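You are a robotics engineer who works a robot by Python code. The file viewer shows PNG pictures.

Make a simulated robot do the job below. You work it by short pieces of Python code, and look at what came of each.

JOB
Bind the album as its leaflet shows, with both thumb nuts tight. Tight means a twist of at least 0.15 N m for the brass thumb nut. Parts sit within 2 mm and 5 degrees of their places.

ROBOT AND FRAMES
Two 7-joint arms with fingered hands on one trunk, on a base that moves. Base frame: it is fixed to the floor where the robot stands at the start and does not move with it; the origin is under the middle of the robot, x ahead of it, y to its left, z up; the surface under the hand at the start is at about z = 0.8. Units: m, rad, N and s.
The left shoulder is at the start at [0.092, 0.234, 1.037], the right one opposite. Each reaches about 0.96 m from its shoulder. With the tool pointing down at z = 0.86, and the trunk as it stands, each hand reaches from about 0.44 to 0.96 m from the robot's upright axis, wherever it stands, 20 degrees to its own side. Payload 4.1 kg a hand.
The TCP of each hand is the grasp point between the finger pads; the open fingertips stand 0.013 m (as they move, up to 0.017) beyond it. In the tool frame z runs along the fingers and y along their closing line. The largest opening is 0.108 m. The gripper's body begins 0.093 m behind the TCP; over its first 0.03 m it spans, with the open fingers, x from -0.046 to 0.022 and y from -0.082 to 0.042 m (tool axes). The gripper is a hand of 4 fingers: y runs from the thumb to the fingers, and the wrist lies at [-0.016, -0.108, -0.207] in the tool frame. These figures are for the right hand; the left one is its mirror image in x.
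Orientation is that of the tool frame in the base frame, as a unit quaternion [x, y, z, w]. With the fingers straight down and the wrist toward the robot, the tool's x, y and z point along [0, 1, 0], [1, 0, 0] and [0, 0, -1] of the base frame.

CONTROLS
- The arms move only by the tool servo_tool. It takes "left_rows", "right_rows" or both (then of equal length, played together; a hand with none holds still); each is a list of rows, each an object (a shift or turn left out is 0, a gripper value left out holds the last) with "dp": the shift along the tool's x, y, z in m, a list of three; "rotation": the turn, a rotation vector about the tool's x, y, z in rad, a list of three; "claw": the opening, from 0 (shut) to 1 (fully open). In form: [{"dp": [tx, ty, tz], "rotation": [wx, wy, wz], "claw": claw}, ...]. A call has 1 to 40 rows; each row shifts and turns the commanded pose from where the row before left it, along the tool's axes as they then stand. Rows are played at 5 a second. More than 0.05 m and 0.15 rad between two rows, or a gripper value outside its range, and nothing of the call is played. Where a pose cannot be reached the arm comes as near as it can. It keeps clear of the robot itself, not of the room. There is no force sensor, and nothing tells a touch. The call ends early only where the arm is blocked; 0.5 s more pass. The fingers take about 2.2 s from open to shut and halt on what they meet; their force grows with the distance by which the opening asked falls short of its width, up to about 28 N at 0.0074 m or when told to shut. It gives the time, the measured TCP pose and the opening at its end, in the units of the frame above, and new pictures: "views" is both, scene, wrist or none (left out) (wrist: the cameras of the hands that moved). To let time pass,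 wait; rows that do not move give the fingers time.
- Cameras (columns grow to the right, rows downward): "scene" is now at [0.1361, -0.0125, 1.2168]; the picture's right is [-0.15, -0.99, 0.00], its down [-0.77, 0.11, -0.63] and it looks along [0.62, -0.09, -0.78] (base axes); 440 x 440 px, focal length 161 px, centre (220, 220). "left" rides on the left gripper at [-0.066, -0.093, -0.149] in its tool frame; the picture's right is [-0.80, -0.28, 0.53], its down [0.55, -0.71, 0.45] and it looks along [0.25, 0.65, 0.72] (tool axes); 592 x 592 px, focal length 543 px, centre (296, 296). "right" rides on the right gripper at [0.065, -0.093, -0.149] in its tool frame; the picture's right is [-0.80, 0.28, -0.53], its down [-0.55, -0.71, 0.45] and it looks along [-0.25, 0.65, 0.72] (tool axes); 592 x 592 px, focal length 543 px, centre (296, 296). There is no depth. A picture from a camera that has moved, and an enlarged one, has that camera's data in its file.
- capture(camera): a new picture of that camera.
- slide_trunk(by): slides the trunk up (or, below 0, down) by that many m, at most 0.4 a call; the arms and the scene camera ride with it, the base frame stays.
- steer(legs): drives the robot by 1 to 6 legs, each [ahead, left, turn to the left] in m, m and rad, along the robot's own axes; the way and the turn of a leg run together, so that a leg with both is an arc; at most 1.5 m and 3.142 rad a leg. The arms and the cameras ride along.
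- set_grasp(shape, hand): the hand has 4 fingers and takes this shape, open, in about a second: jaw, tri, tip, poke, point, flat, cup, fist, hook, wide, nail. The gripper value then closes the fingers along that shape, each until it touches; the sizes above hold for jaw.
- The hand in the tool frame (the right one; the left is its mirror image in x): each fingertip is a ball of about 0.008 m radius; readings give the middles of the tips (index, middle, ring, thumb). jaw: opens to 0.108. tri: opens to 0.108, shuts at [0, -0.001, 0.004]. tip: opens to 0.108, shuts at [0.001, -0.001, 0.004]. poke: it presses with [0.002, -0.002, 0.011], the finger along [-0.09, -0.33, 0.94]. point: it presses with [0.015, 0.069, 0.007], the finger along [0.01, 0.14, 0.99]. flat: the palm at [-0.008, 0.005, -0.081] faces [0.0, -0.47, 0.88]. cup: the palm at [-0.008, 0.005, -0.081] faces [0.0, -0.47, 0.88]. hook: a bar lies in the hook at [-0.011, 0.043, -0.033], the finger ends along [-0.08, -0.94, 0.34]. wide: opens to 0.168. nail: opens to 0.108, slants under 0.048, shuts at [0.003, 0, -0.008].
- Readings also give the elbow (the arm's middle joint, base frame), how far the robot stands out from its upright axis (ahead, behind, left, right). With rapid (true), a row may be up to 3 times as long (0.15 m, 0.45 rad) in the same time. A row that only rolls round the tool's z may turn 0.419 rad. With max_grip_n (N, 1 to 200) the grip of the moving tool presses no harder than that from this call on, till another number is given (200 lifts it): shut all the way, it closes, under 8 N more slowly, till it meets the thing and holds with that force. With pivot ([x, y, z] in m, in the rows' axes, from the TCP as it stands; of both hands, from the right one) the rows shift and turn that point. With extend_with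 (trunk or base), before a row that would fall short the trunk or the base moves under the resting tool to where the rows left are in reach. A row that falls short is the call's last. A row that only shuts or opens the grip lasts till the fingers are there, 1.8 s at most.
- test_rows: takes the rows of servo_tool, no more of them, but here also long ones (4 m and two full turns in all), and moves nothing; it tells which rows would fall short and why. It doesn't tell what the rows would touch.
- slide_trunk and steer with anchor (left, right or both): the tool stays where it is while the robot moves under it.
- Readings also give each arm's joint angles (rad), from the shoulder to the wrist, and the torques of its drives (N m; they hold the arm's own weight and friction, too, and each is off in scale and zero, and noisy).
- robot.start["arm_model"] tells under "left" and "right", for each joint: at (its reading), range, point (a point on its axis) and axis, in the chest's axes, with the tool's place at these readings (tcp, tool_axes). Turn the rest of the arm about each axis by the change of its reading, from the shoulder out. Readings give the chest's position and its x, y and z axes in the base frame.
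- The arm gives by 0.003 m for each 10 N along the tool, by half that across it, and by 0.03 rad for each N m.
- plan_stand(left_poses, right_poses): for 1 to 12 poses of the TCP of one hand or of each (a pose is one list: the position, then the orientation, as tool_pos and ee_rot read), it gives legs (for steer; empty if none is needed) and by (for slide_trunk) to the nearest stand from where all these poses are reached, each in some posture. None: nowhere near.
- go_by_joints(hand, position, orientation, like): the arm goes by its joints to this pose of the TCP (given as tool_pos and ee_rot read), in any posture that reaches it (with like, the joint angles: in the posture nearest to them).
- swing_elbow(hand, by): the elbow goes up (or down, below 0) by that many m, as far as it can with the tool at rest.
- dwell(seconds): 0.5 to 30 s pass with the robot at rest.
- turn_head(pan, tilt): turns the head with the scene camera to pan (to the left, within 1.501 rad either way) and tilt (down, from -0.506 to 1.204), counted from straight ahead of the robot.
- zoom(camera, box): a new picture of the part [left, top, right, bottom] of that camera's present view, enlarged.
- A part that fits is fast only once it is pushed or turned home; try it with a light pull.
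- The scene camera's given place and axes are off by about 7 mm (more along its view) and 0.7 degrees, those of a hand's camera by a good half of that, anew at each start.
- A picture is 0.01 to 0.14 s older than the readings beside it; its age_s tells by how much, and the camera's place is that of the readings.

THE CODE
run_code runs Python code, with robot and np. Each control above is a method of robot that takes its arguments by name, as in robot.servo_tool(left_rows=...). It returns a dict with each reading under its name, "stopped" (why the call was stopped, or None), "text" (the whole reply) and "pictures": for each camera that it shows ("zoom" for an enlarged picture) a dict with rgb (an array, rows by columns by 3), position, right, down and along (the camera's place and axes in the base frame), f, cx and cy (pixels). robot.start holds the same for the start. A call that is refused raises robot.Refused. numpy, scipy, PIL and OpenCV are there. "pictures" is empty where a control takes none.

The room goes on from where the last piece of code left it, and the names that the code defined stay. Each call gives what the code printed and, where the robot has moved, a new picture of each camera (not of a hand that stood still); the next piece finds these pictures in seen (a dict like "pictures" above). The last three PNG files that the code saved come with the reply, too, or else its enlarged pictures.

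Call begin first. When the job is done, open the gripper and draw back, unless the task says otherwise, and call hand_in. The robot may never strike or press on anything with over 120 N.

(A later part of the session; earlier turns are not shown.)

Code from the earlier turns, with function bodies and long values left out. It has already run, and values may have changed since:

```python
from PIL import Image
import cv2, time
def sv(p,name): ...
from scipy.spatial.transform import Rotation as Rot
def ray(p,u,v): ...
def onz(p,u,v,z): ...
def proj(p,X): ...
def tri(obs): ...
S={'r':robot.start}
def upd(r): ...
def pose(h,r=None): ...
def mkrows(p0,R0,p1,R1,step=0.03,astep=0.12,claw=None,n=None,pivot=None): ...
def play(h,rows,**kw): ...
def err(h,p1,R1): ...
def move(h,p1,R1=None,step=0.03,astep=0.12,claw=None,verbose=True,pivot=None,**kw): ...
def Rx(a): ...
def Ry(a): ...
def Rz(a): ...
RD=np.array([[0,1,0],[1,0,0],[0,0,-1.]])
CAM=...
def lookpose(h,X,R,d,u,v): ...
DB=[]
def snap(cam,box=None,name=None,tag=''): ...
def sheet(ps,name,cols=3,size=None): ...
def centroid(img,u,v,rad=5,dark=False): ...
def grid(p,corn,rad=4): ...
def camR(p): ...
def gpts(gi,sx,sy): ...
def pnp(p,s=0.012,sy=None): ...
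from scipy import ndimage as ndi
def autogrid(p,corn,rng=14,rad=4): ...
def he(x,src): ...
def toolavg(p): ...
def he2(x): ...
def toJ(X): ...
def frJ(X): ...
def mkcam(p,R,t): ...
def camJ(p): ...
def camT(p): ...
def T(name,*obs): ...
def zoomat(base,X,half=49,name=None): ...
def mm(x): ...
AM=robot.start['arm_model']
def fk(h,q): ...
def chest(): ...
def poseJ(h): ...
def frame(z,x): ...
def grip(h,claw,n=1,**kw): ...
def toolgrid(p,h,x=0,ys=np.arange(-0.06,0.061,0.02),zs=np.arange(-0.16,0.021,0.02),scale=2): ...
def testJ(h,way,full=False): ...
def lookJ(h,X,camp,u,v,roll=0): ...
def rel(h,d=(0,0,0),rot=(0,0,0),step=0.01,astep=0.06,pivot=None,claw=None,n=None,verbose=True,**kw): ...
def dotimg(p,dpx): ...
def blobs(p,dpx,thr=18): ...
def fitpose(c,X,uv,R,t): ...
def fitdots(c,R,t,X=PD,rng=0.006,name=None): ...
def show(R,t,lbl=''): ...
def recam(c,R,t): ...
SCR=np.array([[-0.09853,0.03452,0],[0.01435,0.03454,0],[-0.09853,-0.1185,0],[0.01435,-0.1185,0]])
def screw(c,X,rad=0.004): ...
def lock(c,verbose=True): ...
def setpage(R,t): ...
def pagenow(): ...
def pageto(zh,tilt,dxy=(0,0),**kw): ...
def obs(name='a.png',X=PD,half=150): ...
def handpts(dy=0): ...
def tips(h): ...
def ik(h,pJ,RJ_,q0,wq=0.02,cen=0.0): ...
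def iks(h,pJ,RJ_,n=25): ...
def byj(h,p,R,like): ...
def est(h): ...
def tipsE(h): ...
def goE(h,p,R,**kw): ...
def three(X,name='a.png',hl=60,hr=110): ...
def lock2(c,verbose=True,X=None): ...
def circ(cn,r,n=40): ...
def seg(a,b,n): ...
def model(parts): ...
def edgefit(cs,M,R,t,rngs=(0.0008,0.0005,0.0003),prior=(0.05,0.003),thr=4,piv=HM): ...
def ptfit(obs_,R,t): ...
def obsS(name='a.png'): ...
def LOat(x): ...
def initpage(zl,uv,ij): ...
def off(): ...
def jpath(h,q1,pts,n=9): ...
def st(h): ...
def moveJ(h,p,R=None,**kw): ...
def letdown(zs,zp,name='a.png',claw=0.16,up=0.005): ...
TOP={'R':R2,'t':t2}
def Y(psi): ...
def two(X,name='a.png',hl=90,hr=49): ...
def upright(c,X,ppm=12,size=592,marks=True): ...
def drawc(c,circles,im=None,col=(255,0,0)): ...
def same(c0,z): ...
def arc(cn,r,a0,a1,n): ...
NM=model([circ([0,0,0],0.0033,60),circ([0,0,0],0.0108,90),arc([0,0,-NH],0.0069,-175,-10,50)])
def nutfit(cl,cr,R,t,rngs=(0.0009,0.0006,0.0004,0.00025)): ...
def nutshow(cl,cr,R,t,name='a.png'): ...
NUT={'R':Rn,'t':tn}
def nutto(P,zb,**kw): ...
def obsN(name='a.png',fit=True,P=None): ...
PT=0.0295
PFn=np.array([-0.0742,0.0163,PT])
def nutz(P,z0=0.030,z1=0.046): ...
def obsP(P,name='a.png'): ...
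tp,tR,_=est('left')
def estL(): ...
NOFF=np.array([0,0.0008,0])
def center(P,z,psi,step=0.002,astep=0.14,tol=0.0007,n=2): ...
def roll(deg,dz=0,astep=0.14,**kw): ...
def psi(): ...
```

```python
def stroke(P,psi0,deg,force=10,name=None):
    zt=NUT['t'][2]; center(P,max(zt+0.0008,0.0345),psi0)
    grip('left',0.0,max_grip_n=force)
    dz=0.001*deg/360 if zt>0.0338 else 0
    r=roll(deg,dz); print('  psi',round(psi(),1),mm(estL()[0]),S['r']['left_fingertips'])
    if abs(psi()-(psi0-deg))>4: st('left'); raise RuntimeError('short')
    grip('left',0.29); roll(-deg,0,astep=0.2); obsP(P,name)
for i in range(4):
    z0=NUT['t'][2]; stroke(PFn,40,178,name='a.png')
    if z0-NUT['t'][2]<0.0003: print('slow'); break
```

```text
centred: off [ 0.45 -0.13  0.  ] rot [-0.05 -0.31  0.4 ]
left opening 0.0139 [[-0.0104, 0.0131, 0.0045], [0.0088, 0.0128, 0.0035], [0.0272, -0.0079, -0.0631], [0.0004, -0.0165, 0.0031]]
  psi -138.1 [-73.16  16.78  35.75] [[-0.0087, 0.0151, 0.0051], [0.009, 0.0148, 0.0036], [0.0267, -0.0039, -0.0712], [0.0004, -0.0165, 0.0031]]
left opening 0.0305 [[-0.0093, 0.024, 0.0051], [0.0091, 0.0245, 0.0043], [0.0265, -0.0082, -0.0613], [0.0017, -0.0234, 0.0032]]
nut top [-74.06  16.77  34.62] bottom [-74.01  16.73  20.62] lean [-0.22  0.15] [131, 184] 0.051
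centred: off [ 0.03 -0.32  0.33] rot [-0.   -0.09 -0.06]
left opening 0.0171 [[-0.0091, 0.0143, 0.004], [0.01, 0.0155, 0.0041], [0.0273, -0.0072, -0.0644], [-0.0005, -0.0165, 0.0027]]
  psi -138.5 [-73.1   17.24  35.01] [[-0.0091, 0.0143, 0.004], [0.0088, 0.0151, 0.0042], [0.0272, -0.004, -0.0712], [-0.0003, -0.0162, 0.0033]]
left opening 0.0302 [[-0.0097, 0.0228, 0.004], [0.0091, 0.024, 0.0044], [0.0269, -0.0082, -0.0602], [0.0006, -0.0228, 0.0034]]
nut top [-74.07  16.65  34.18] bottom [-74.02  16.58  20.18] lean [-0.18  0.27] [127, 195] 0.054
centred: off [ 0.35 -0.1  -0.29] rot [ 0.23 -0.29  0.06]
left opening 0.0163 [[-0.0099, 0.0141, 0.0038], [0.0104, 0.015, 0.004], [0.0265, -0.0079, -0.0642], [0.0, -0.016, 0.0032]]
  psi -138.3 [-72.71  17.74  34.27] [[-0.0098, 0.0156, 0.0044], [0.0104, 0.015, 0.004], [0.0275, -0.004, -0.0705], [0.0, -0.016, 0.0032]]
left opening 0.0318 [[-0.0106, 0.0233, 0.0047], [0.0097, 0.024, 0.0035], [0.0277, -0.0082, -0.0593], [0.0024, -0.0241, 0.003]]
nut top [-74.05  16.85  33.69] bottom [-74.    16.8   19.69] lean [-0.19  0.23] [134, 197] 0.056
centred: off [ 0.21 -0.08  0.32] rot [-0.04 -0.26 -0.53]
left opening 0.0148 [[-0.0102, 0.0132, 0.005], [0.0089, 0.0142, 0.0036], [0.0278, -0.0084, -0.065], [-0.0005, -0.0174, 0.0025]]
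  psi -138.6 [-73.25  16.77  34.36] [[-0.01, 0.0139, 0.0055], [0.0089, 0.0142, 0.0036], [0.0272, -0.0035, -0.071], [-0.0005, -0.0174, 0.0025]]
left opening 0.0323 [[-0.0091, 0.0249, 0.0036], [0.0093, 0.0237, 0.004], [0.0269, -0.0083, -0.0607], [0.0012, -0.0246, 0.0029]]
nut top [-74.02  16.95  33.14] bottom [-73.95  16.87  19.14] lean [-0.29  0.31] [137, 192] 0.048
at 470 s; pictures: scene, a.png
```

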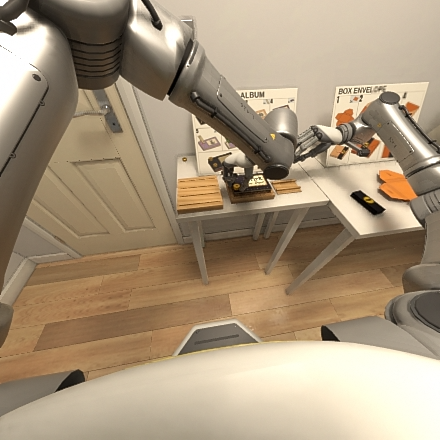

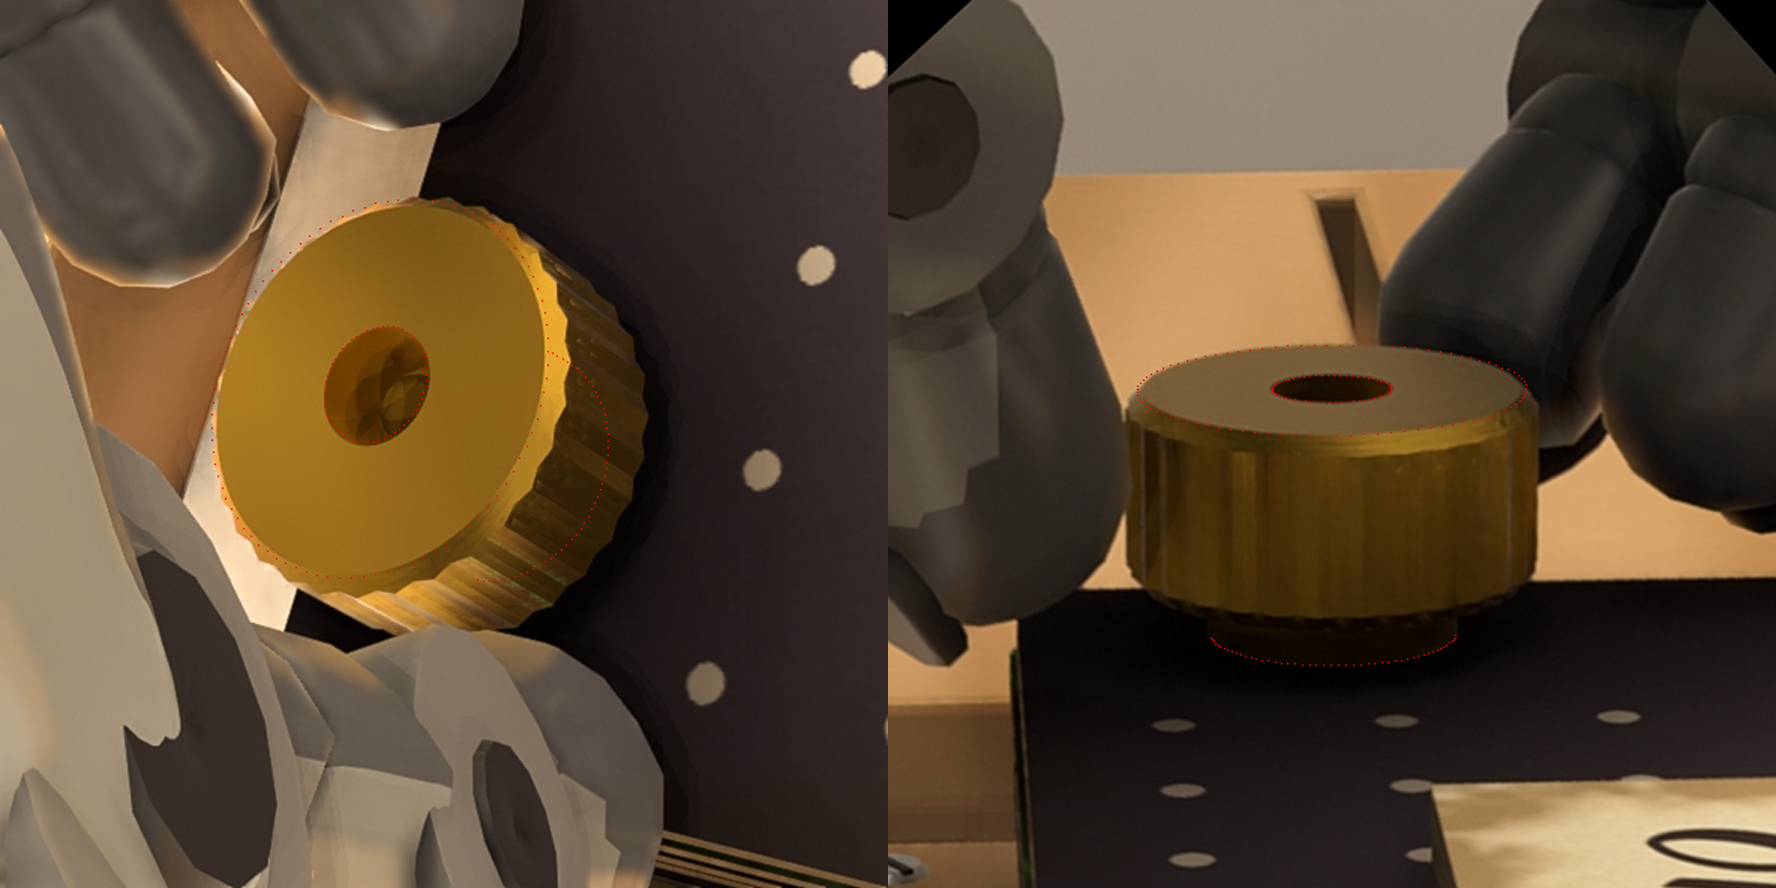

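```python
def knurl(P,zt):
    "unwrapped side of the nut seen by the left camera, against the angle in the jig frame"
    b=snap('left'); c0=lock2(camJ(b),False); c=same(c0,zoomat(b,[P[0],P[1],zt-0.005],49))
    Rc=np.array([c0['right'],c0['down'],c0['along']]).T; R=Rc@CAM['left']['At'].T
    ps=np.degrees(np.arctan2(R[1,1],R[0,1])); ps=ps-360 if ps>100 else ps
    a=ps+np.arange(-135,-65,0.25); zz=np.arange(0.002,0.006,0.0001)
    W=np.stack([P[0]+0.0113*np.cos(np.radians(a))[None]+0*zz[:,None],P[1]+0.0113*np.sin(np.radians(a))[None]+0*zz[:,None],zt-zz[:,None]+0*a[None]],-1)
    q=proj(c,W); im=np.stack([ndi.map_coordinates(c['rgb'][...,k],[q[...,1]-.5,q[...,0]-.5],order=1) for k in range(3)],-1)
    g=np.log(im.astype(float).mean((0,2))+5); g=g-ndi.gaussian_filter1d(g,30)
    return dict(psi=ps,a=a,g=g*np.hanning(len(g)),im=im,c=c,tp=c0['position']-R@CAM['left']['pt'])
def phase(k,N): z=(k['g']*np.exp(-1j*N*np.radians(k['a']))).sum(); return -np.degrees(np.angle(z))/N,abs(z)
def wristM():
    q=np.array(S['r']['left_joint angles']); m=AM['left']; R=np.eye(3); ax=[]
    for i in range(7):
        a=np.array(m['axis'][i]);a/=np.linalg.norm(a); ax.append(R@a); R=R@Rot.from_rotvec(a*(q[i]-m['at'][i])).as_matrix()
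    p,Rt,pts=fk('left',q); u=p-pts[5]; u/=np.linalg.norm(u)
    M=np.linalg.solve(np.array(ax[4:]),np.array(S['r']['left_joint torques'][4:]))
    return (M@u)/abs(u[2])
st('left')
k=knurl(PFn,NUT['t'][2]); print([(N,round(phase(k,N)[1],1)) for N in range(18,40,2)])
Image.fromarray(cv2.resize(k['im'],None,fx=3,fy=3)).save('a.png')
for i in range(4): upd(robot.dwell(seconds=0.5)); print(S['r']['left_joint torques'],round(wristM(),3))
```

```text
left [-73.18  16.74  35.84] [ 2.227  0.188 -1.885  1.682  1.73  -1.361  2.478] elbow [-0.263  0.25   0.412]
[(18, np.float64(1.1)), (20, np.float64(1.4)), (22, np.float64(1.9)), (24, np.float64(2.4)), (26, np.float64(3.1)), (28, np.float64(3.7)), (30, np.float64(3.9)), (32, np.float64(3.7)), (34, np.float64(3.1)), (36, np.float64(2.6)), (38, np.float64(2.5))]
[14.8, 10.55, 4.87, -6.98, -1.27, -0.83, -0.2] 0.425
[14.62, 9.57, 5.67, -6.77, -1.31, -0.92, -0.04] 0.255
[14.04, 10.7, 4.35, -7.9, -1.27, -0.89, -0.16] 0.378
[14.41, 10.9, 5.12, -6.98, -1.18, -0.86, 0.02] 0.167
at 472 s; pictures: scene, a.png
```

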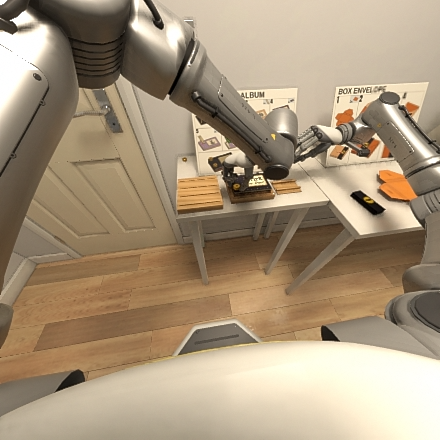

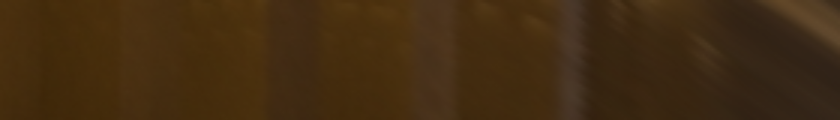

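```python
upd(robot.swing_elbow(hand='left',by=-0.08)); st('left')
def knurl(P,zt):
    b=snap('left'); c0=lock2(camJ(b),False); c=same(c0,zoomat(b,[P[0],P[1],zt-0.005],49))
    Rc=np.array([c0['right'],c0['down'],c0['along']]).T; R=Rc@CAM['left']['At'].T
    ps=np.degrees(np.arctan2(R[1,1],R[0,1])); ps=ps-360 if ps>100 else ps
    a=ps+np.arange(-135,-65,0.25); zz=np.arange(0.0005,0.0045,0.0002)
    W=np.stack([P[0]+0.0113*np.cos(np.radians(a))[None]+0*zz[:,None],P[1]+0.0113*np.sin(np.radians(a))[None]+0*zz[:,None],zt-zz[:,None]+0*a[None]],-1)
    q=proj(c,W); im=np.stack([ndi.map_coordinates(c['rgb'][...,k],[q[...,1]-.5,q[...,0]-.5],order=1) for k in range(3)],-1)
    DB.pop();DB.pop()
    return dict(psi=ps,a=a,im=im,c=c,tp=c0['position']-R@CAM['left']['pt'],ft=np.array(S['r']['left_fingertips']),M=wristM())
def strips(K,name='a.png'):
    rows=[]
    for k in K:
        im=k['im'].astype(float); im=np.clip(im/ im.mean()*70,0,255).astype(np.uint8); im=cv2.resize(im,None,fx=3,fy=2,interpolation=cv2.INTER_CUBIC)
        im=np.hstack([np.zeros((im.shape[0],90,3),np.uint8),im]); cv2.putText(im,'%.1f'%k['psi'],(2,26),0,0.7,(255,255,255),1); im[-1]=0; rows.append(im)
    Image.fromarray(np.vstack(rows)).save(name)
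center(PFn,0.0345,40); grip('left',0.0,max_grip_n=10)
roll(60); K=[knurl(PFn,0.033)]
for i in range(23):
    roll(5); K.append(knurl(PFn,0.0329))
strips(K)
for k in K: print(round(k['psi'],1),mm(k['tp']),mm(k['ft'][[0,1,3],:2]).ravel(),round(k['M'],2))
```

```text
left [-73.18  16.33  35.84] [ 1.929  0.239 -1.576  1.682  1.464 -1.724  2.482] elbow [-0.203  0.292  0.329]
centred: off [ 0.18 -0.66 -0.83] rot [-0.16  0.1  -0.24]
left opening 0.0177 [[-0.0094, 0.0129, 0.004], [0.0086, 0.014, 0.0035], [0.0263, -0.0083, -0.0623], [0.0005, -0.0174, 0.0027]]
-20.6 [-74.35  16.23  33.83] [ -9.4  12.9   9.6  13.9   0.1 -16.7] 0.22
-25.4 [-74.38  16.35  34.1 ] [ -9.4  12.9   9.6  13.9   0.1 -16.7] 0.37
-30.3 [-74.46  16.52  33.85] [ -9.4  12.9   9.6  13.9   0.1 -16.7] 0.42
-35.6 [-74.4   16.29  33.75] [ -9.4  12.9   9.6  13.9   0.1 -16.7] 0.26
-40.7 [-74.43  16.21  33.57] [ -9.4  12.9   9.6  13.9   0.1 -16.7] 0.39
-45.3 [-74.32  16.29  33.82] [ -9.4  12.9   9.2  14.2   0.1 -16.7] 0.3
-50.3 [-74.12  16.23  33.72] [ -9.4  12.9   8.9  13.7   0.  -17.4] 0.11
-55.4 [-74.14  16.36  33.86] [ -9.   11.8   8.9  13.7   0.  -16.6] 0.27
-60.6 [-74.02  16.32  33.31] [ -9.   11.8  10.2  12.7   0.  -16.6] 0.35
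-65.7 [-74.09  16.47  33.28] [ -9.   11.8  10.2  12.7   0.  -16.6] 0.15
-70.4 [-73.97  16.6   33.39] [ -9.   11.8  10.2  12.7   0.  -16.6] 0.27
-75.4 [-74.17  16.58  33.73] [ -9.   11.8  10.2  12.7   0.  -16.6] 0.05
-80.5 [-74.22  16.58  33.61] [ -9.2  12.4  10.2  12.7   0.  -16.6] 0.18
-85.6 [-74.02  16.98  33.82] [ -9.2  12.4  10.2  12.7   0.  -16.6] 0.19
-90.6 [-74.03  17.06  33.63] [ -9.2  12.4   9.2  14.6   0.  -16.6] 0.17
-95.5 [-73.36  15.9   32.61] [ -9.6  14.4   9.2  14.6   0.  -16.6] 0.27
-100.5 [-74.02  16.51  33.46] [ -9.2  13.7   9.2  14.6   0.  -16.6] 0.12
-105.3 [-74.1   16.45  33.46] [ -9.2  13.7   9.2  14.6   0.  -16.6] 0.02
-110.6 [-73.77  16.12  33.58] [ -9.2  13.7   8.8  12.9  -0.1 -18.7] 0.05
-115.6 [-74.15  16.51  33.84] [ -9.2  13.7   8.8  12.9  -0.1 -18.7] 0.08
-120.2 [-74.05  16.39  33.29] [ -9.2  13.7   8.8  12.9  -0.1 -18.7] -0.02
-125.6 [-73.8   16.6   33.44] [ -9.4  12.5   9.3  14.1   0.3 -16.8] 0.17
-130.5 [-73.81  16.5   33.35] [ -9.4  12.5   9.8  13.    0.3 -16.8] 0.26
-135.4 [-73.78  16.55  33.31] [ -9.4  12.5   9.5  12.8   0.3 -16.8] 0.21
at 497 s; pictures: scene, left, a.png
```

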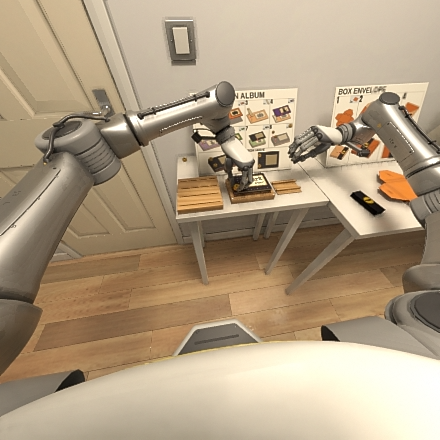

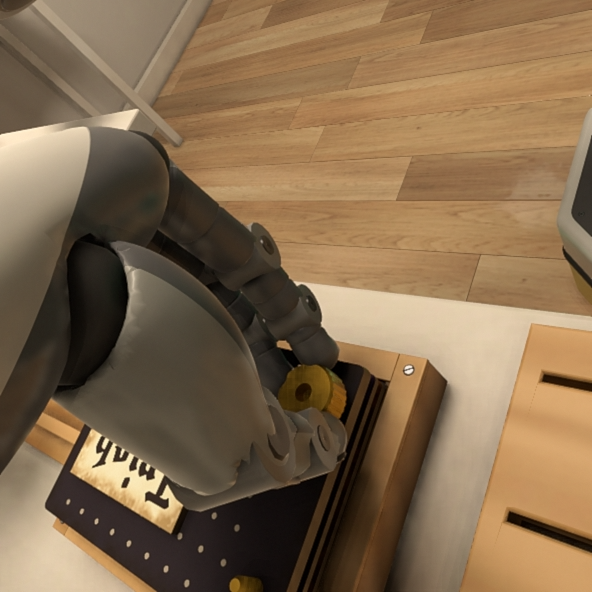

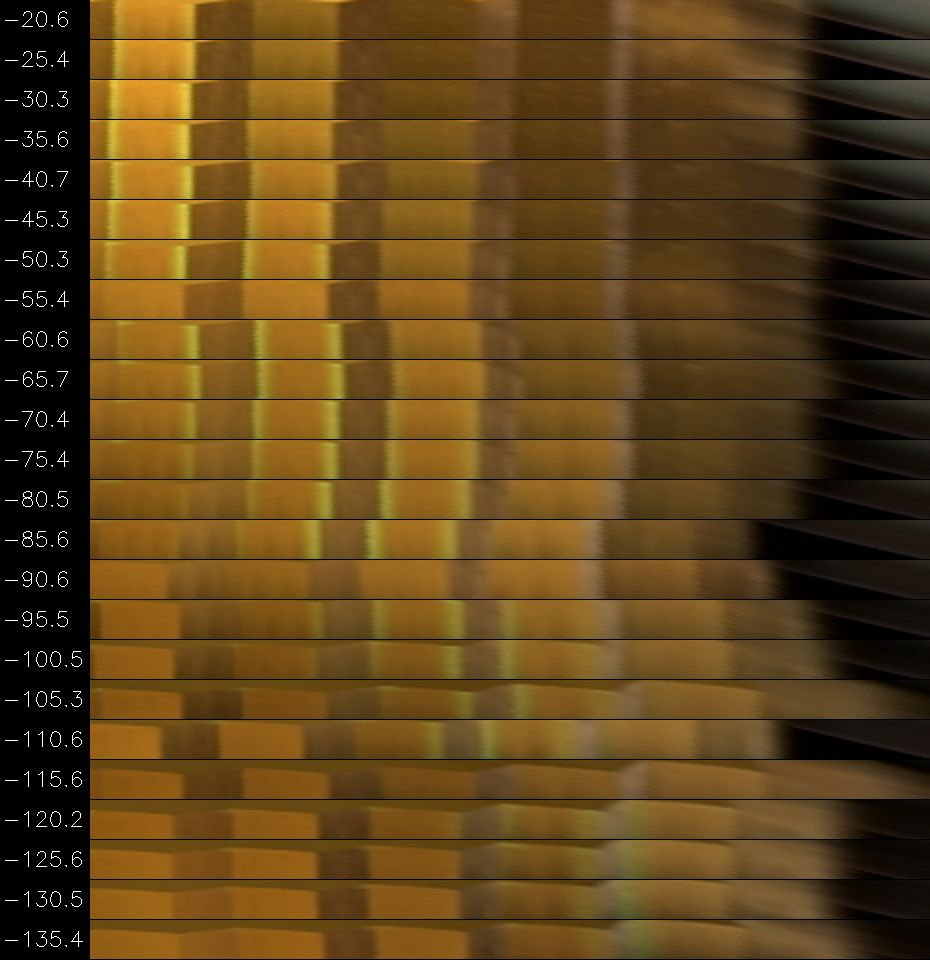

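```python
grip('left',0.29); roll(psi()-40,0,astep=0.2); obsP(PFn,'a.png')
def coverpose():
    b=snap('right'); z=zoomat(b,[-0.045,-0.04,0.01],130); c=camJ(z)
    b=snap('left'); z=zoomat(b,[-0.06,-0.02,0.01],150); c=lock(camJ(z))
    R,t,n,e=fitdots(c,TOP['R'],TOP['t'],rng=0.002); show(R,t,'cover'); print(n,round(e,2),mm(R@[-0.042,-0.042,0]+t))
coverpose(); st('left')
```

```text
left opening 0.0336 [[-0.009, 0.0239, 0.0033], [0.0091, 0.0239, 0.0044], [0.0273, -0.0067, -0.0611], [0.0012, -0.0238, 0.0027]]
nut top [-74.    16.99  32.72] bottom [-73.96  16.94  18.72] lean [-0.15  0.21] [135, 172] 0.048
no screws
cover HB [-9.67 17.38 18.07] HF [-73.67  17.22  18.11] rpy [-0.02  0.03  0.14]
18 0.06 [-41.53 -40.7   18.11]
left [-74.32  16.73  33.14] [ 1.974  0.243 -1.621  1.679  1.513 -1.662  2.492] elbow [-0.208  0.293  0.343]
at 502 s; pictures: scene, left, a.png
```

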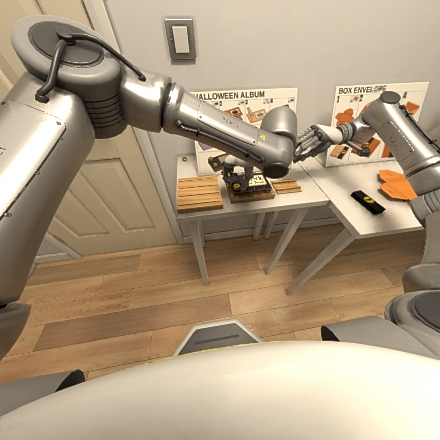

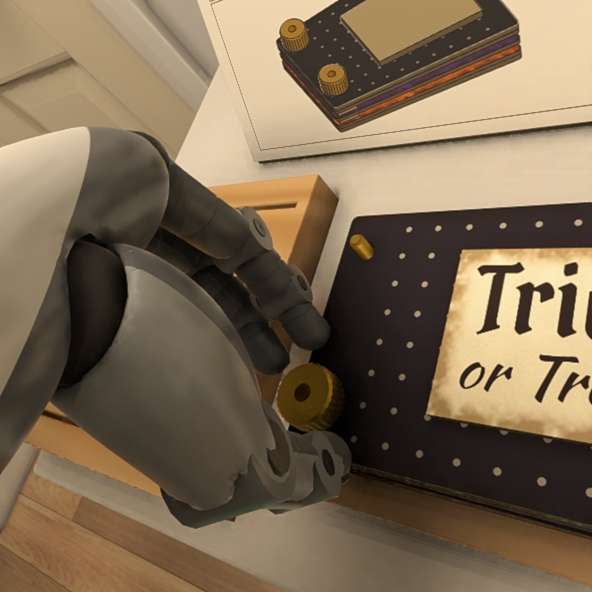

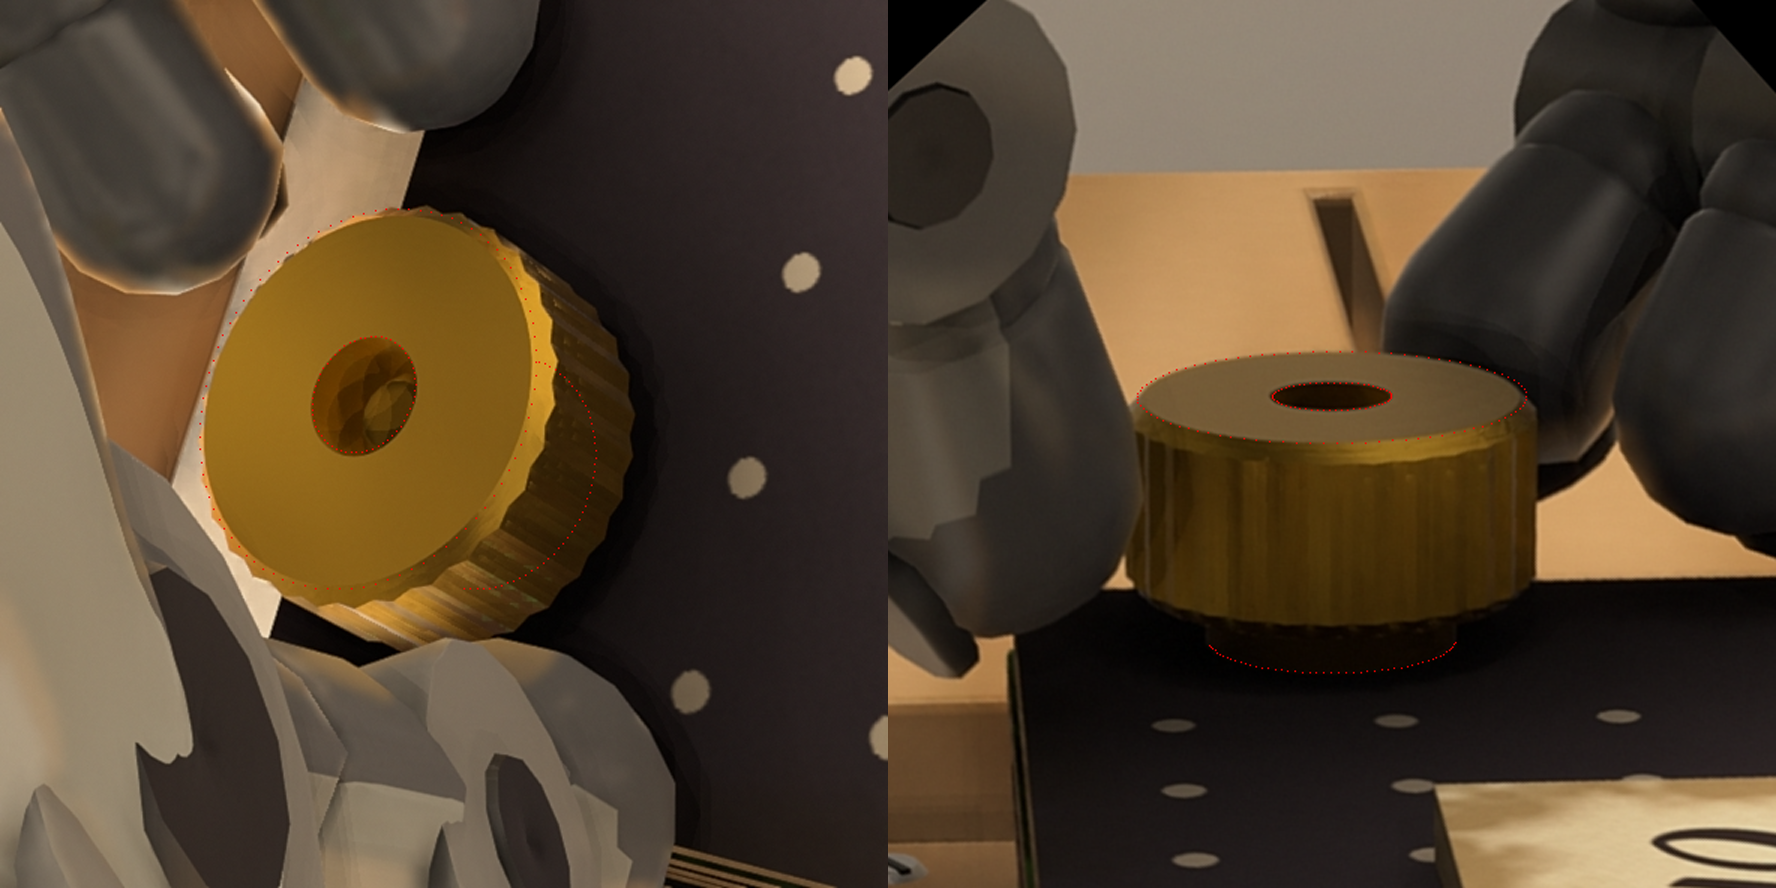

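```python
center(PFn,0.0345,35); grip('left',0.0,max_grip_n=10)
K=[knurl(PFn,0.0327)]
for i in range(16):
    roll(5); K.append(knurl(PFn,0.0327))
strips(K)
for k in K: print(round(k['psi'],1),mm(k['tp']),mm(k['ft'][[0,1,3],:2]).ravel(),round(k['M'],2))
```

```text
centred: off [-0.56  0.55  0.33] rot [-0.   -0.08 -0.19]
left opening 0.0174 [[-0.0099, 0.0143, 0.004], [0.0096, 0.014, 0.0035], [0.0264, -0.0066, -0.0647], [0.0003, -0.0174, 0.0035]]
34.7 [-75.07  16.91  34.38] [ -9.9  14.3   9.6  14.    0.3 -17.4] 0.27
30.0 [-75.16  17.1   34.76] [ -9.9  14.3   9.6  14.    0.3 -17.4] 0.43
25.1 [-75.52  17.32  34.41] [ -9.9  14.3   9.6  14.    0.3 -17.4] 0.33
19.9 [-74.99  17.58  33.95] [ -9.1  15.    9.6  14.    0.3 -17.4] 0.37
15.3 [-74.99  17.74  33.76] [-10.1  16.    9.6  14.    0.3 -17.4] 0.18
9.9 [-75.05  18.    33.86] [-10.1  16.    9.6  14.    0.3 -17.4] 0.29
5.0 [-75.12  17.96  34.18] [-10.1  16.    9.6  14.    0.3 -17.4] 0.35
-0.2 [-74.79  18.02  34.04] [-10.1  16.    9.6  14.    0.3 -17.4] 0.38
-4.8 [-74.67  18.09  34.  ] [-10.1  16.    9.6  14.    0.3 -17.4] 0.25
-10.1 [-74.38  18.14  34.1 ] [-10.1  16.    9.6  14.    0.3 -17.4] 0.24
-15.1 [-74.28  18.26  34.01] [-10.1  16.    9.6  14.    0.3 -17.4] 0.28
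-20.1 [-74.11  18.1   33.88] [-10.1  16.    9.6  14.    0.3 -17.4] 0.44
-24.8 [-73.97  18.09  33.85] [-10.1  16.    9.6  14.    0.3 -17.4] 0.38
-30.0 [-73.8   17.98  33.61] [-10.1  16.    9.6  14.    0.3 -17.4] 0.28
-35.1 [-73.83  18.04  33.76] [-10.1  16.    9.6  14.    0.3 -17.4] 0.29
-40.1 [-73.85  18.01  33.5 ] [-10.1  16.    9.6  14.    0.3 -17.4] 0.33
-44.9 [-73.48  17.94  33.28] [-10.1  16.    9.6  14.    0.3 -17.4] 0.24
at 516 s; pictures: scene, left, a.png
```

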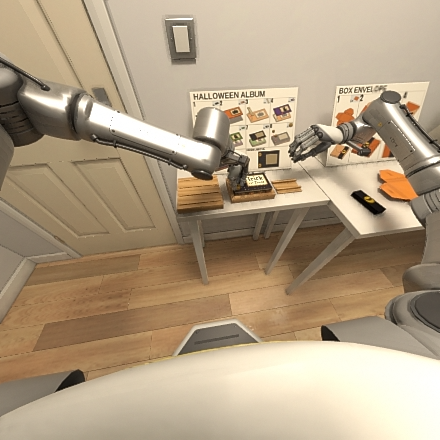

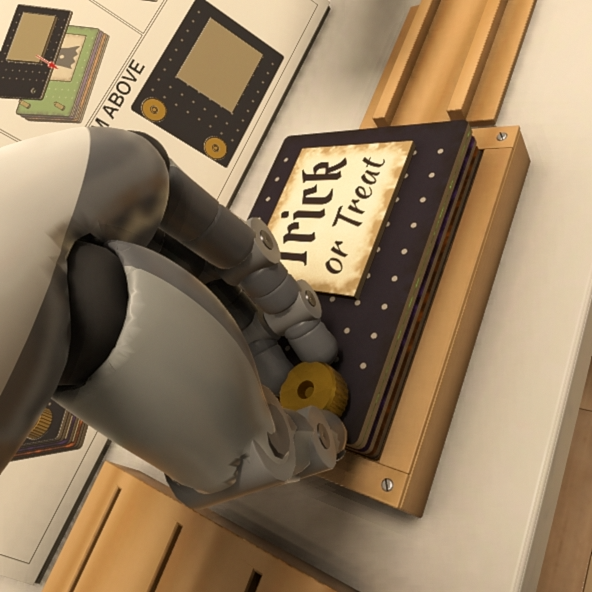

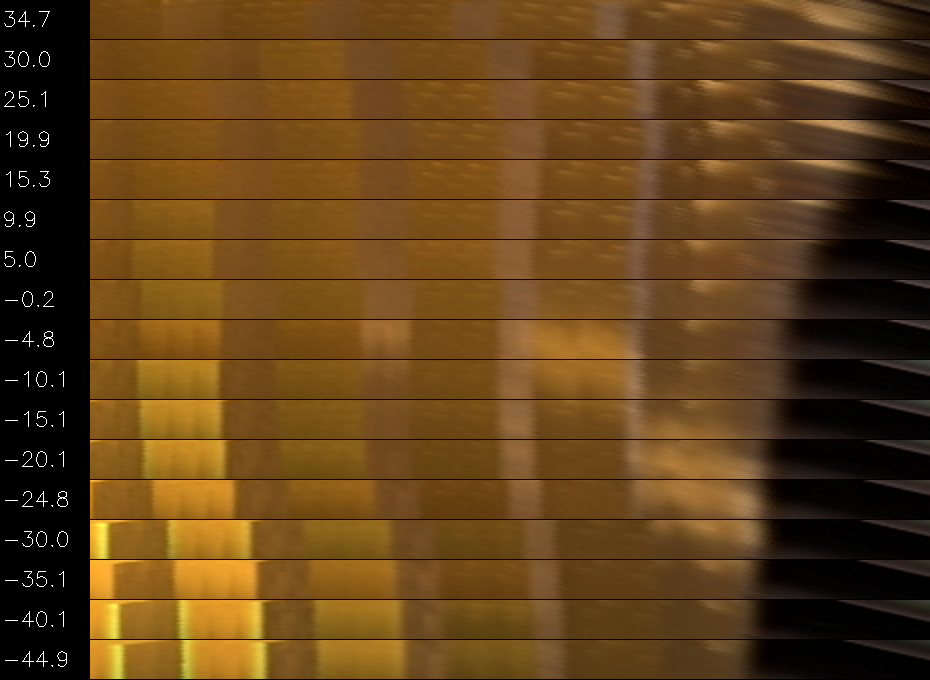

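```python
K=[K[-1]]
for i in range(18):
    roll(5); K.append(knurl(PFn,0.0325))
strips(K)
for k in K: print(round(k['psi'],1),mm(k['tp']),mm(k['ft'][[0,1,3],:2]).ravel(),round(k['M'],2))
```

```text
-44.9 [-73.48  17.94  33.28] [-10.1  16.    9.6  14.    0.3 -17.4] 0.24
-49.9 [-73.36  17.81  33.33] [-10.1  16.    9.6  14.    0.3 -17.4] 0.23
-54.8 [-73.17  17.74  33.02] [-10.1  16.    9.6  14.    0.4 -15.9] 0.36
-59.8 [-73.34  17.47  33.06] [ -9.1  14.4   9.6  14.   -0.6 -16.9] 0.28
-65.1 [-74.81  17.05  33.3 ] [-10.7  15.1  10.6  13.7  -0.1 -15.6] 0.18
-69.9 [-73.68  17.65  33.02] [-10.7  15.1   7.8  14.8   0.2 -17.4] 0.12
-75.0 [-73.19  16.59  31.54] [ -9.7  13.7   8.5  14.4   0.7 -16.6] -0.01
-79.8 [-73.29  16.76  31.52] [ -9.7  13.7   8.5  14.4   0.7 -16.6] 0.03
-84.6 [-73.32  16.81  32.04] [ -9.7  13.7   8.5  14.4  -0.5 -16.2] 0.19
-89.9 [-73.77  17.1   32.23] [ -9.7  13.7   8.5  14.4  -0.5 -16.2] 0.11
-95.0 [-74.25  17.59  32.95] [ -9.7  13.7   8.5  14.4   0.3 -16.1] -0.12
-99.8 [-74.41  18.61  34.94] [ -9.7  13.7   8.5  14.4  -0.3 -15.8] 0.06
-105.1 [-74.58  17.15  32.95] [ -9.7  13.7   8.5  14.4  -0.1 -16.3] 0.04
-109.8 [-74.49  17.87  34.62] [ -9.7  13.7   8.5  14.4  -0.1 -16.3] 0.12
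-114.9 [-73.93  18.13  34.23] [ -9.2  13.8   8.5  14.4   0.1 -16.6] 0.08
-119.5 [-74.09  18.09  33.92] [ -9.2  13.8   8.5  14.4   0.  -16.9] 0.08
-125.0 [-73.83  17.77  33.86] [ -9.2  13.8   8.5  14.4   0.  -16.9] 0.24
-130.0 [-74.24  17.16  33.02] [-10.3  14.5   8.5  14.4   0.  -15.6] 0.18
-134.9 [-73.96  17.6   33.93] [-10.3  14.5   8.5  14.4   0.8 -16.9] 0.17
at 529 s; pictures: scene, left, a.png
```

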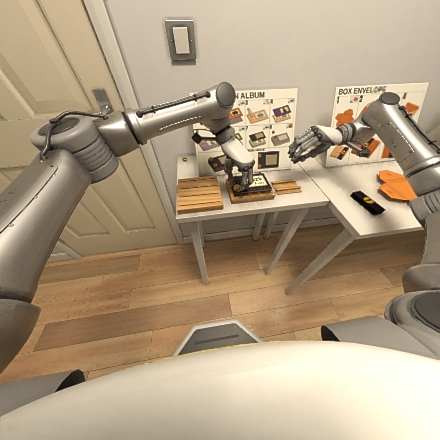

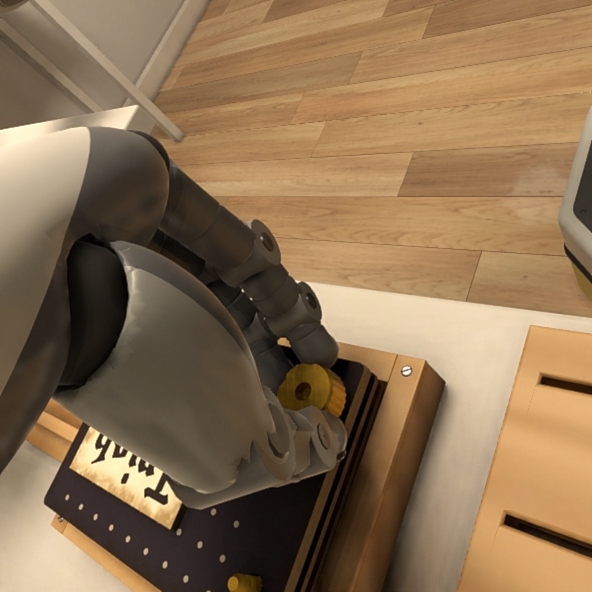

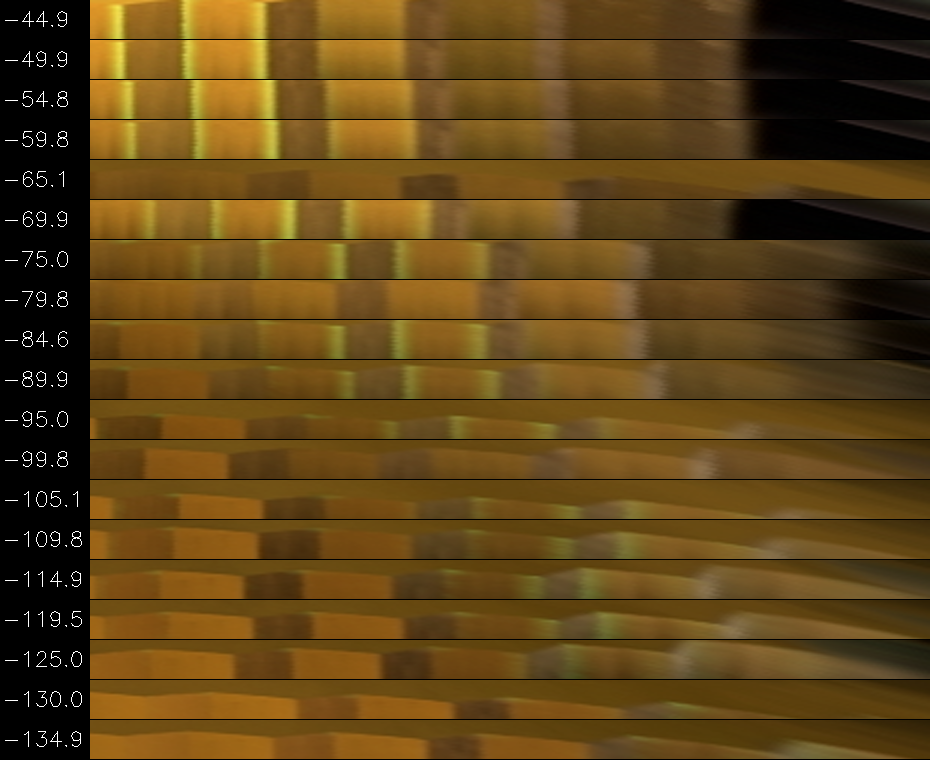

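```python
grip('left',0.29); rel('left',[0,0,0.0015],verbose=False); roll(psi()+45,0,astep=0.2)
b=snap('left'); z=zoomat(b,[-0.07,-0.04,0.01],210); c=camJ(z); print([screw(c,X) for X in SCR]); c=lock(c)
R,t,n,e=fitdots(c,TOP['R'],TOP['t'],rng=0.002,name='b.png'); show(R,t,'cover'); print(n,round(e,2),mm(R@[-0.042,-0.042,0]+t))
roll(psi()-35,0,astep=0.2); obsP(PFn,'a.png')
```

```text
left opening 0.0325 [[-0.0094, 0.0224, 0.0036], [0.0088, 0.0242, 0.0038], [0.0275, -0.0079, -0.0594], [0.0019, -0.0243, 0.0032]]
[None, None, array([472.9421,  95.1   ]), None]
screws 1 corr [ 0.08  0.25 -0.18] res [-0.    0.01]
cover HB [-10.66  16.12  19.04] HF [-74.65  15.75  18.61] rpy [-0.04 -0.38  0.33]
14 0.09 [-42.32 -42.07  18.87]
nut top [-73.5   16.86  32.72] bottom [-73.48  16.78  18.72] lean [-0.07  0.33] [102, 167] 0.051
at 536 s; pictures: scene, left, b.png, a.png
```

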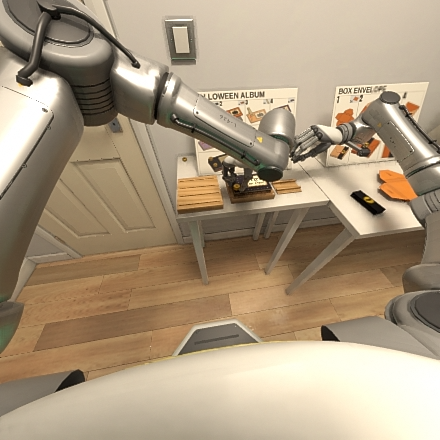

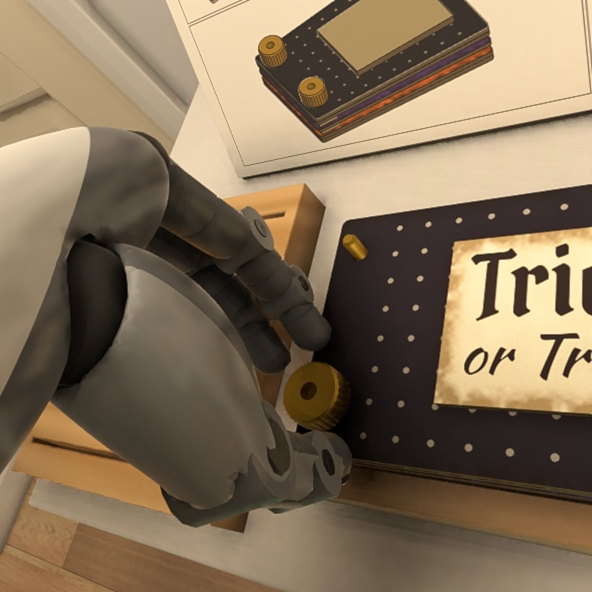

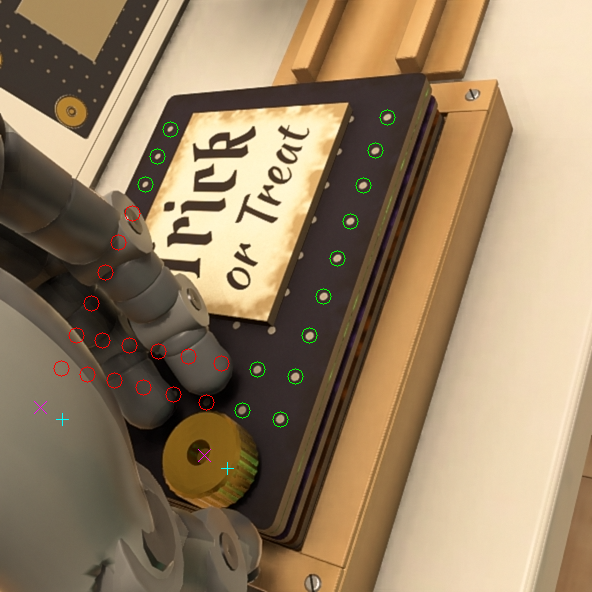

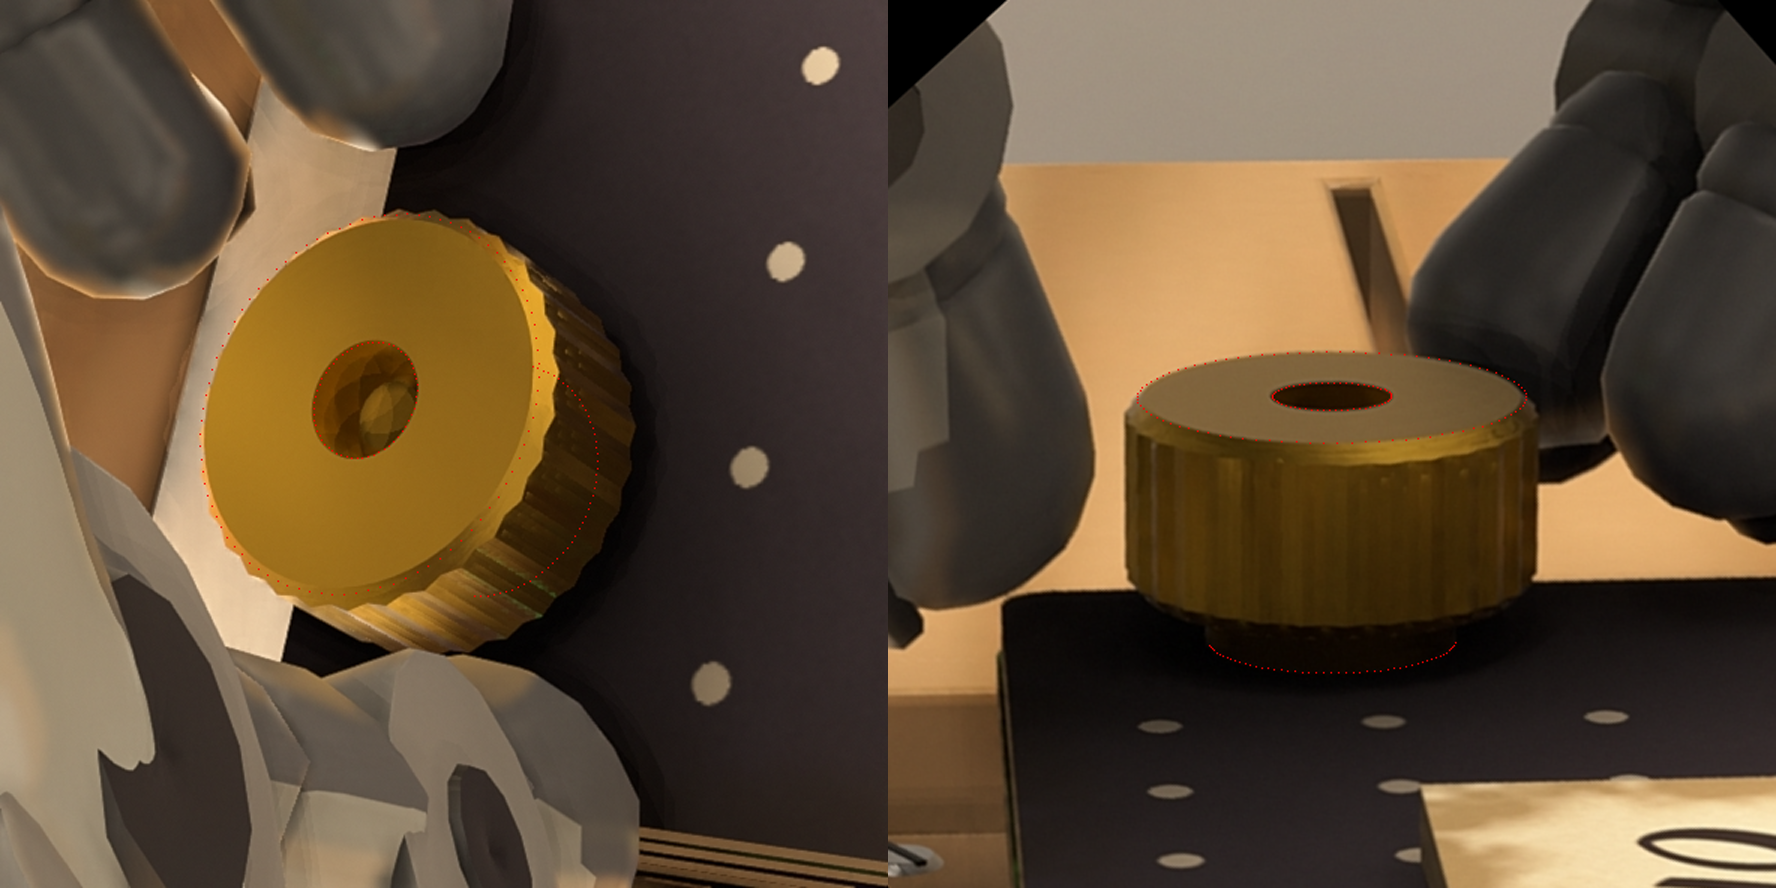

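```python
KT={'t':np.array([0.0,0.001,0.002])}
HM_=model([circ([0,0,0],0.0033,60)])
def knurlT():
    "nut's ribs in the tool frame"
    z=snap('left',[256,344,356,444]); DB.pop(); c=camT(z)
    g=np.linalg.norm(np.stack([ndi.gaussian_gradient_magnitude(c['rgb'][...,k].astype(float),1.5) for k in range(3)],-1),axis=2)
    X=np.vstack([circ([0,0,0],0.0033,60)[0],arc([0,0,0],0.0106,120,200,30)[0]]); t=KT['t'].copy()
    for rg,s in ((0.0024,0.0002),(0.0003,0.00004)):
        D=np.array([(a,b,0) for a in np.arange(-rg,rg+1e-9,s) for b in np.arange(-rg,rg+1e-9,s)])
        q=proj(c,X[None]+t+D[:,None]); sc_=np.minimum(ndi.map_coordinates(g,[q[...,1]-.5,q[...,0]-.5],order=1),4).mean(1); t=t+D[sc_.argmax()]
    KT['t']=t; a=np.radians(np.arange(150,215,0.25))[::-1]; zz=np.arange(0.0,0.004,0.0002)
    W=np.stack([t[0]+0.0113*np.cos(a)[None]+0*zz[:,None],t[1]+0.0113*np.sin(a)[None]+0*zz[:,None],t[2]+zz[:,None]+0*a[None]],-1)
    q=proj(c,W); im=np.stack([ndi.map_coordinates(c['rgb'][...,k],[q[...,1]-.5,q[...,0]-.5],order=1) for k in range(3)],-1)
    return dict(psi=psi(),im=im,c=c,tp=t,ft=np.array(S['r']['left_fingertips']),M=wristM())
def rep(K):
    strips(K)
    for k in K: print(round(k['psi'],1),mm(k['tp']),mm(k['ft'][[0,1,3],:2]).ravel(),round(k['M'],2))
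def meanM(n=24):
    v=[];tq=[]
    for i in range(n): upd(robot.dwell(seconds=0.5)); v.append(wristM()); tq.append(S['r']['left_joint torques'])
    print('M',round(np.mean(v),3),'+-',round(np.std(v)/np.sqrt(n),3),np.mean(tq,0).round(2),'psi',round(psi(),1)); return np.mean(v)
def postref():
    "height of nut F's top below the far post's tip, from the side camera"
    b=snap('right'); z=zoomat(b,[-0.042,0.016,0.028],70); return upright(lock2(camJ(z),False),[-0.042,0.016,0.028],ppm=9,size=888)
ref0=postref()
PFc=np.array([-0.0737,0.0167,PT])
center(PFc,0.0348,35); grip('left',0.0,max_grip_n=10)
K=[knurlT()]
for i in range(16):
    roll(5); K.append(knurlT())
rep(K); sheet([K[0]['c'],K[-1]['c'],ref0],'b.png',size=592)
```

```text
centred: off [ 0.73 -0.25 -0.46] rot [-0.12  0.04  0.28]
left opening 0.0169 [[-0.0086, 0.0144, 0.0038], [0.0109, 0.0148, 0.0034], [0.0276, -0.0072, -0.0622], [0.0003, -0.0169, 0.0038]]
35.4 [0.94 1.14 2.  ] [ -8.6  14.4  10.9  14.8   0.3 -16.9] 0.31
30.6 [0.8  1.16 2.  ] [ -9.6  13.6  10.9  14.8   0.1 -17.1] 0.41
25.3 [0.54 1.26 2.  ] [ -9.6  13.6  10.9  14.8  -0.6 -16.2] 0.42
20.2 [0.6  1.12 2.  ] [ -9.6  13.6   9.8  13.7   0.3 -17.5] 0.39
15.5 [0.42 0.98 2.  ] [ -9.6  13.6   9.8  13.7   0.3 -17.5] 0.56
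10.3 [0.6  0.96 2.  ] [ -9.6  13.6   9.8  13.7  -0.3 -16.4] 0.38
5.5 [0.62 0.94 2.  ] [ -8.5  14.5   8.7  13.9  -0.3 -16.4] 0.46
0.4 [0.68 1.16 2.  ] [ -8.5  14.5   8.7  13.9   0.2 -17.2] 0.43
-4.6 [0.7  1.38 2.  ] [ -9.9  14.2   8.6  14.4   0.2 -17.2] 0.46
-9.6 [0.56 0.84 2.  ] [ -9.9  14.2   9.1  13.6   0.1 -16.3] 0.27
-14.7 [0.58 0.7  2.  ] [ -9.9  12.9   9.1  13.6   0.1 -16.3] 0.39
-19.7 [0.36 0.84 2.  ] [-10.3  14.    9.1  13.6  -0.2 -17.7] 0.29
-24.6 [0.26 0.58 2.  ] [-10.4  12.9   9.1  13.6  -0.4 -17.2] 0.4
-29.7 [0.36 0.6  2.  ] [-10.4  12.9   9.1  13.6   1.  -16.5] 0.43
-34.5 [0.26 0.54 2.  ] [-10.4  12.9   9.1  13.6  -0.3 -17.2] 0.5
-39.8 [0.28 0.8  2.  ] [-10.4  13.3   9.1  13.6  -0.3 -17.2] 0.36
-44.7 [0.18 0.58 2.  ] [-10.4  13.3   9.1  13.6  -0.3 -17.2] 0.29
at 550 s; pictures: scene, left, a.png, b.png
```

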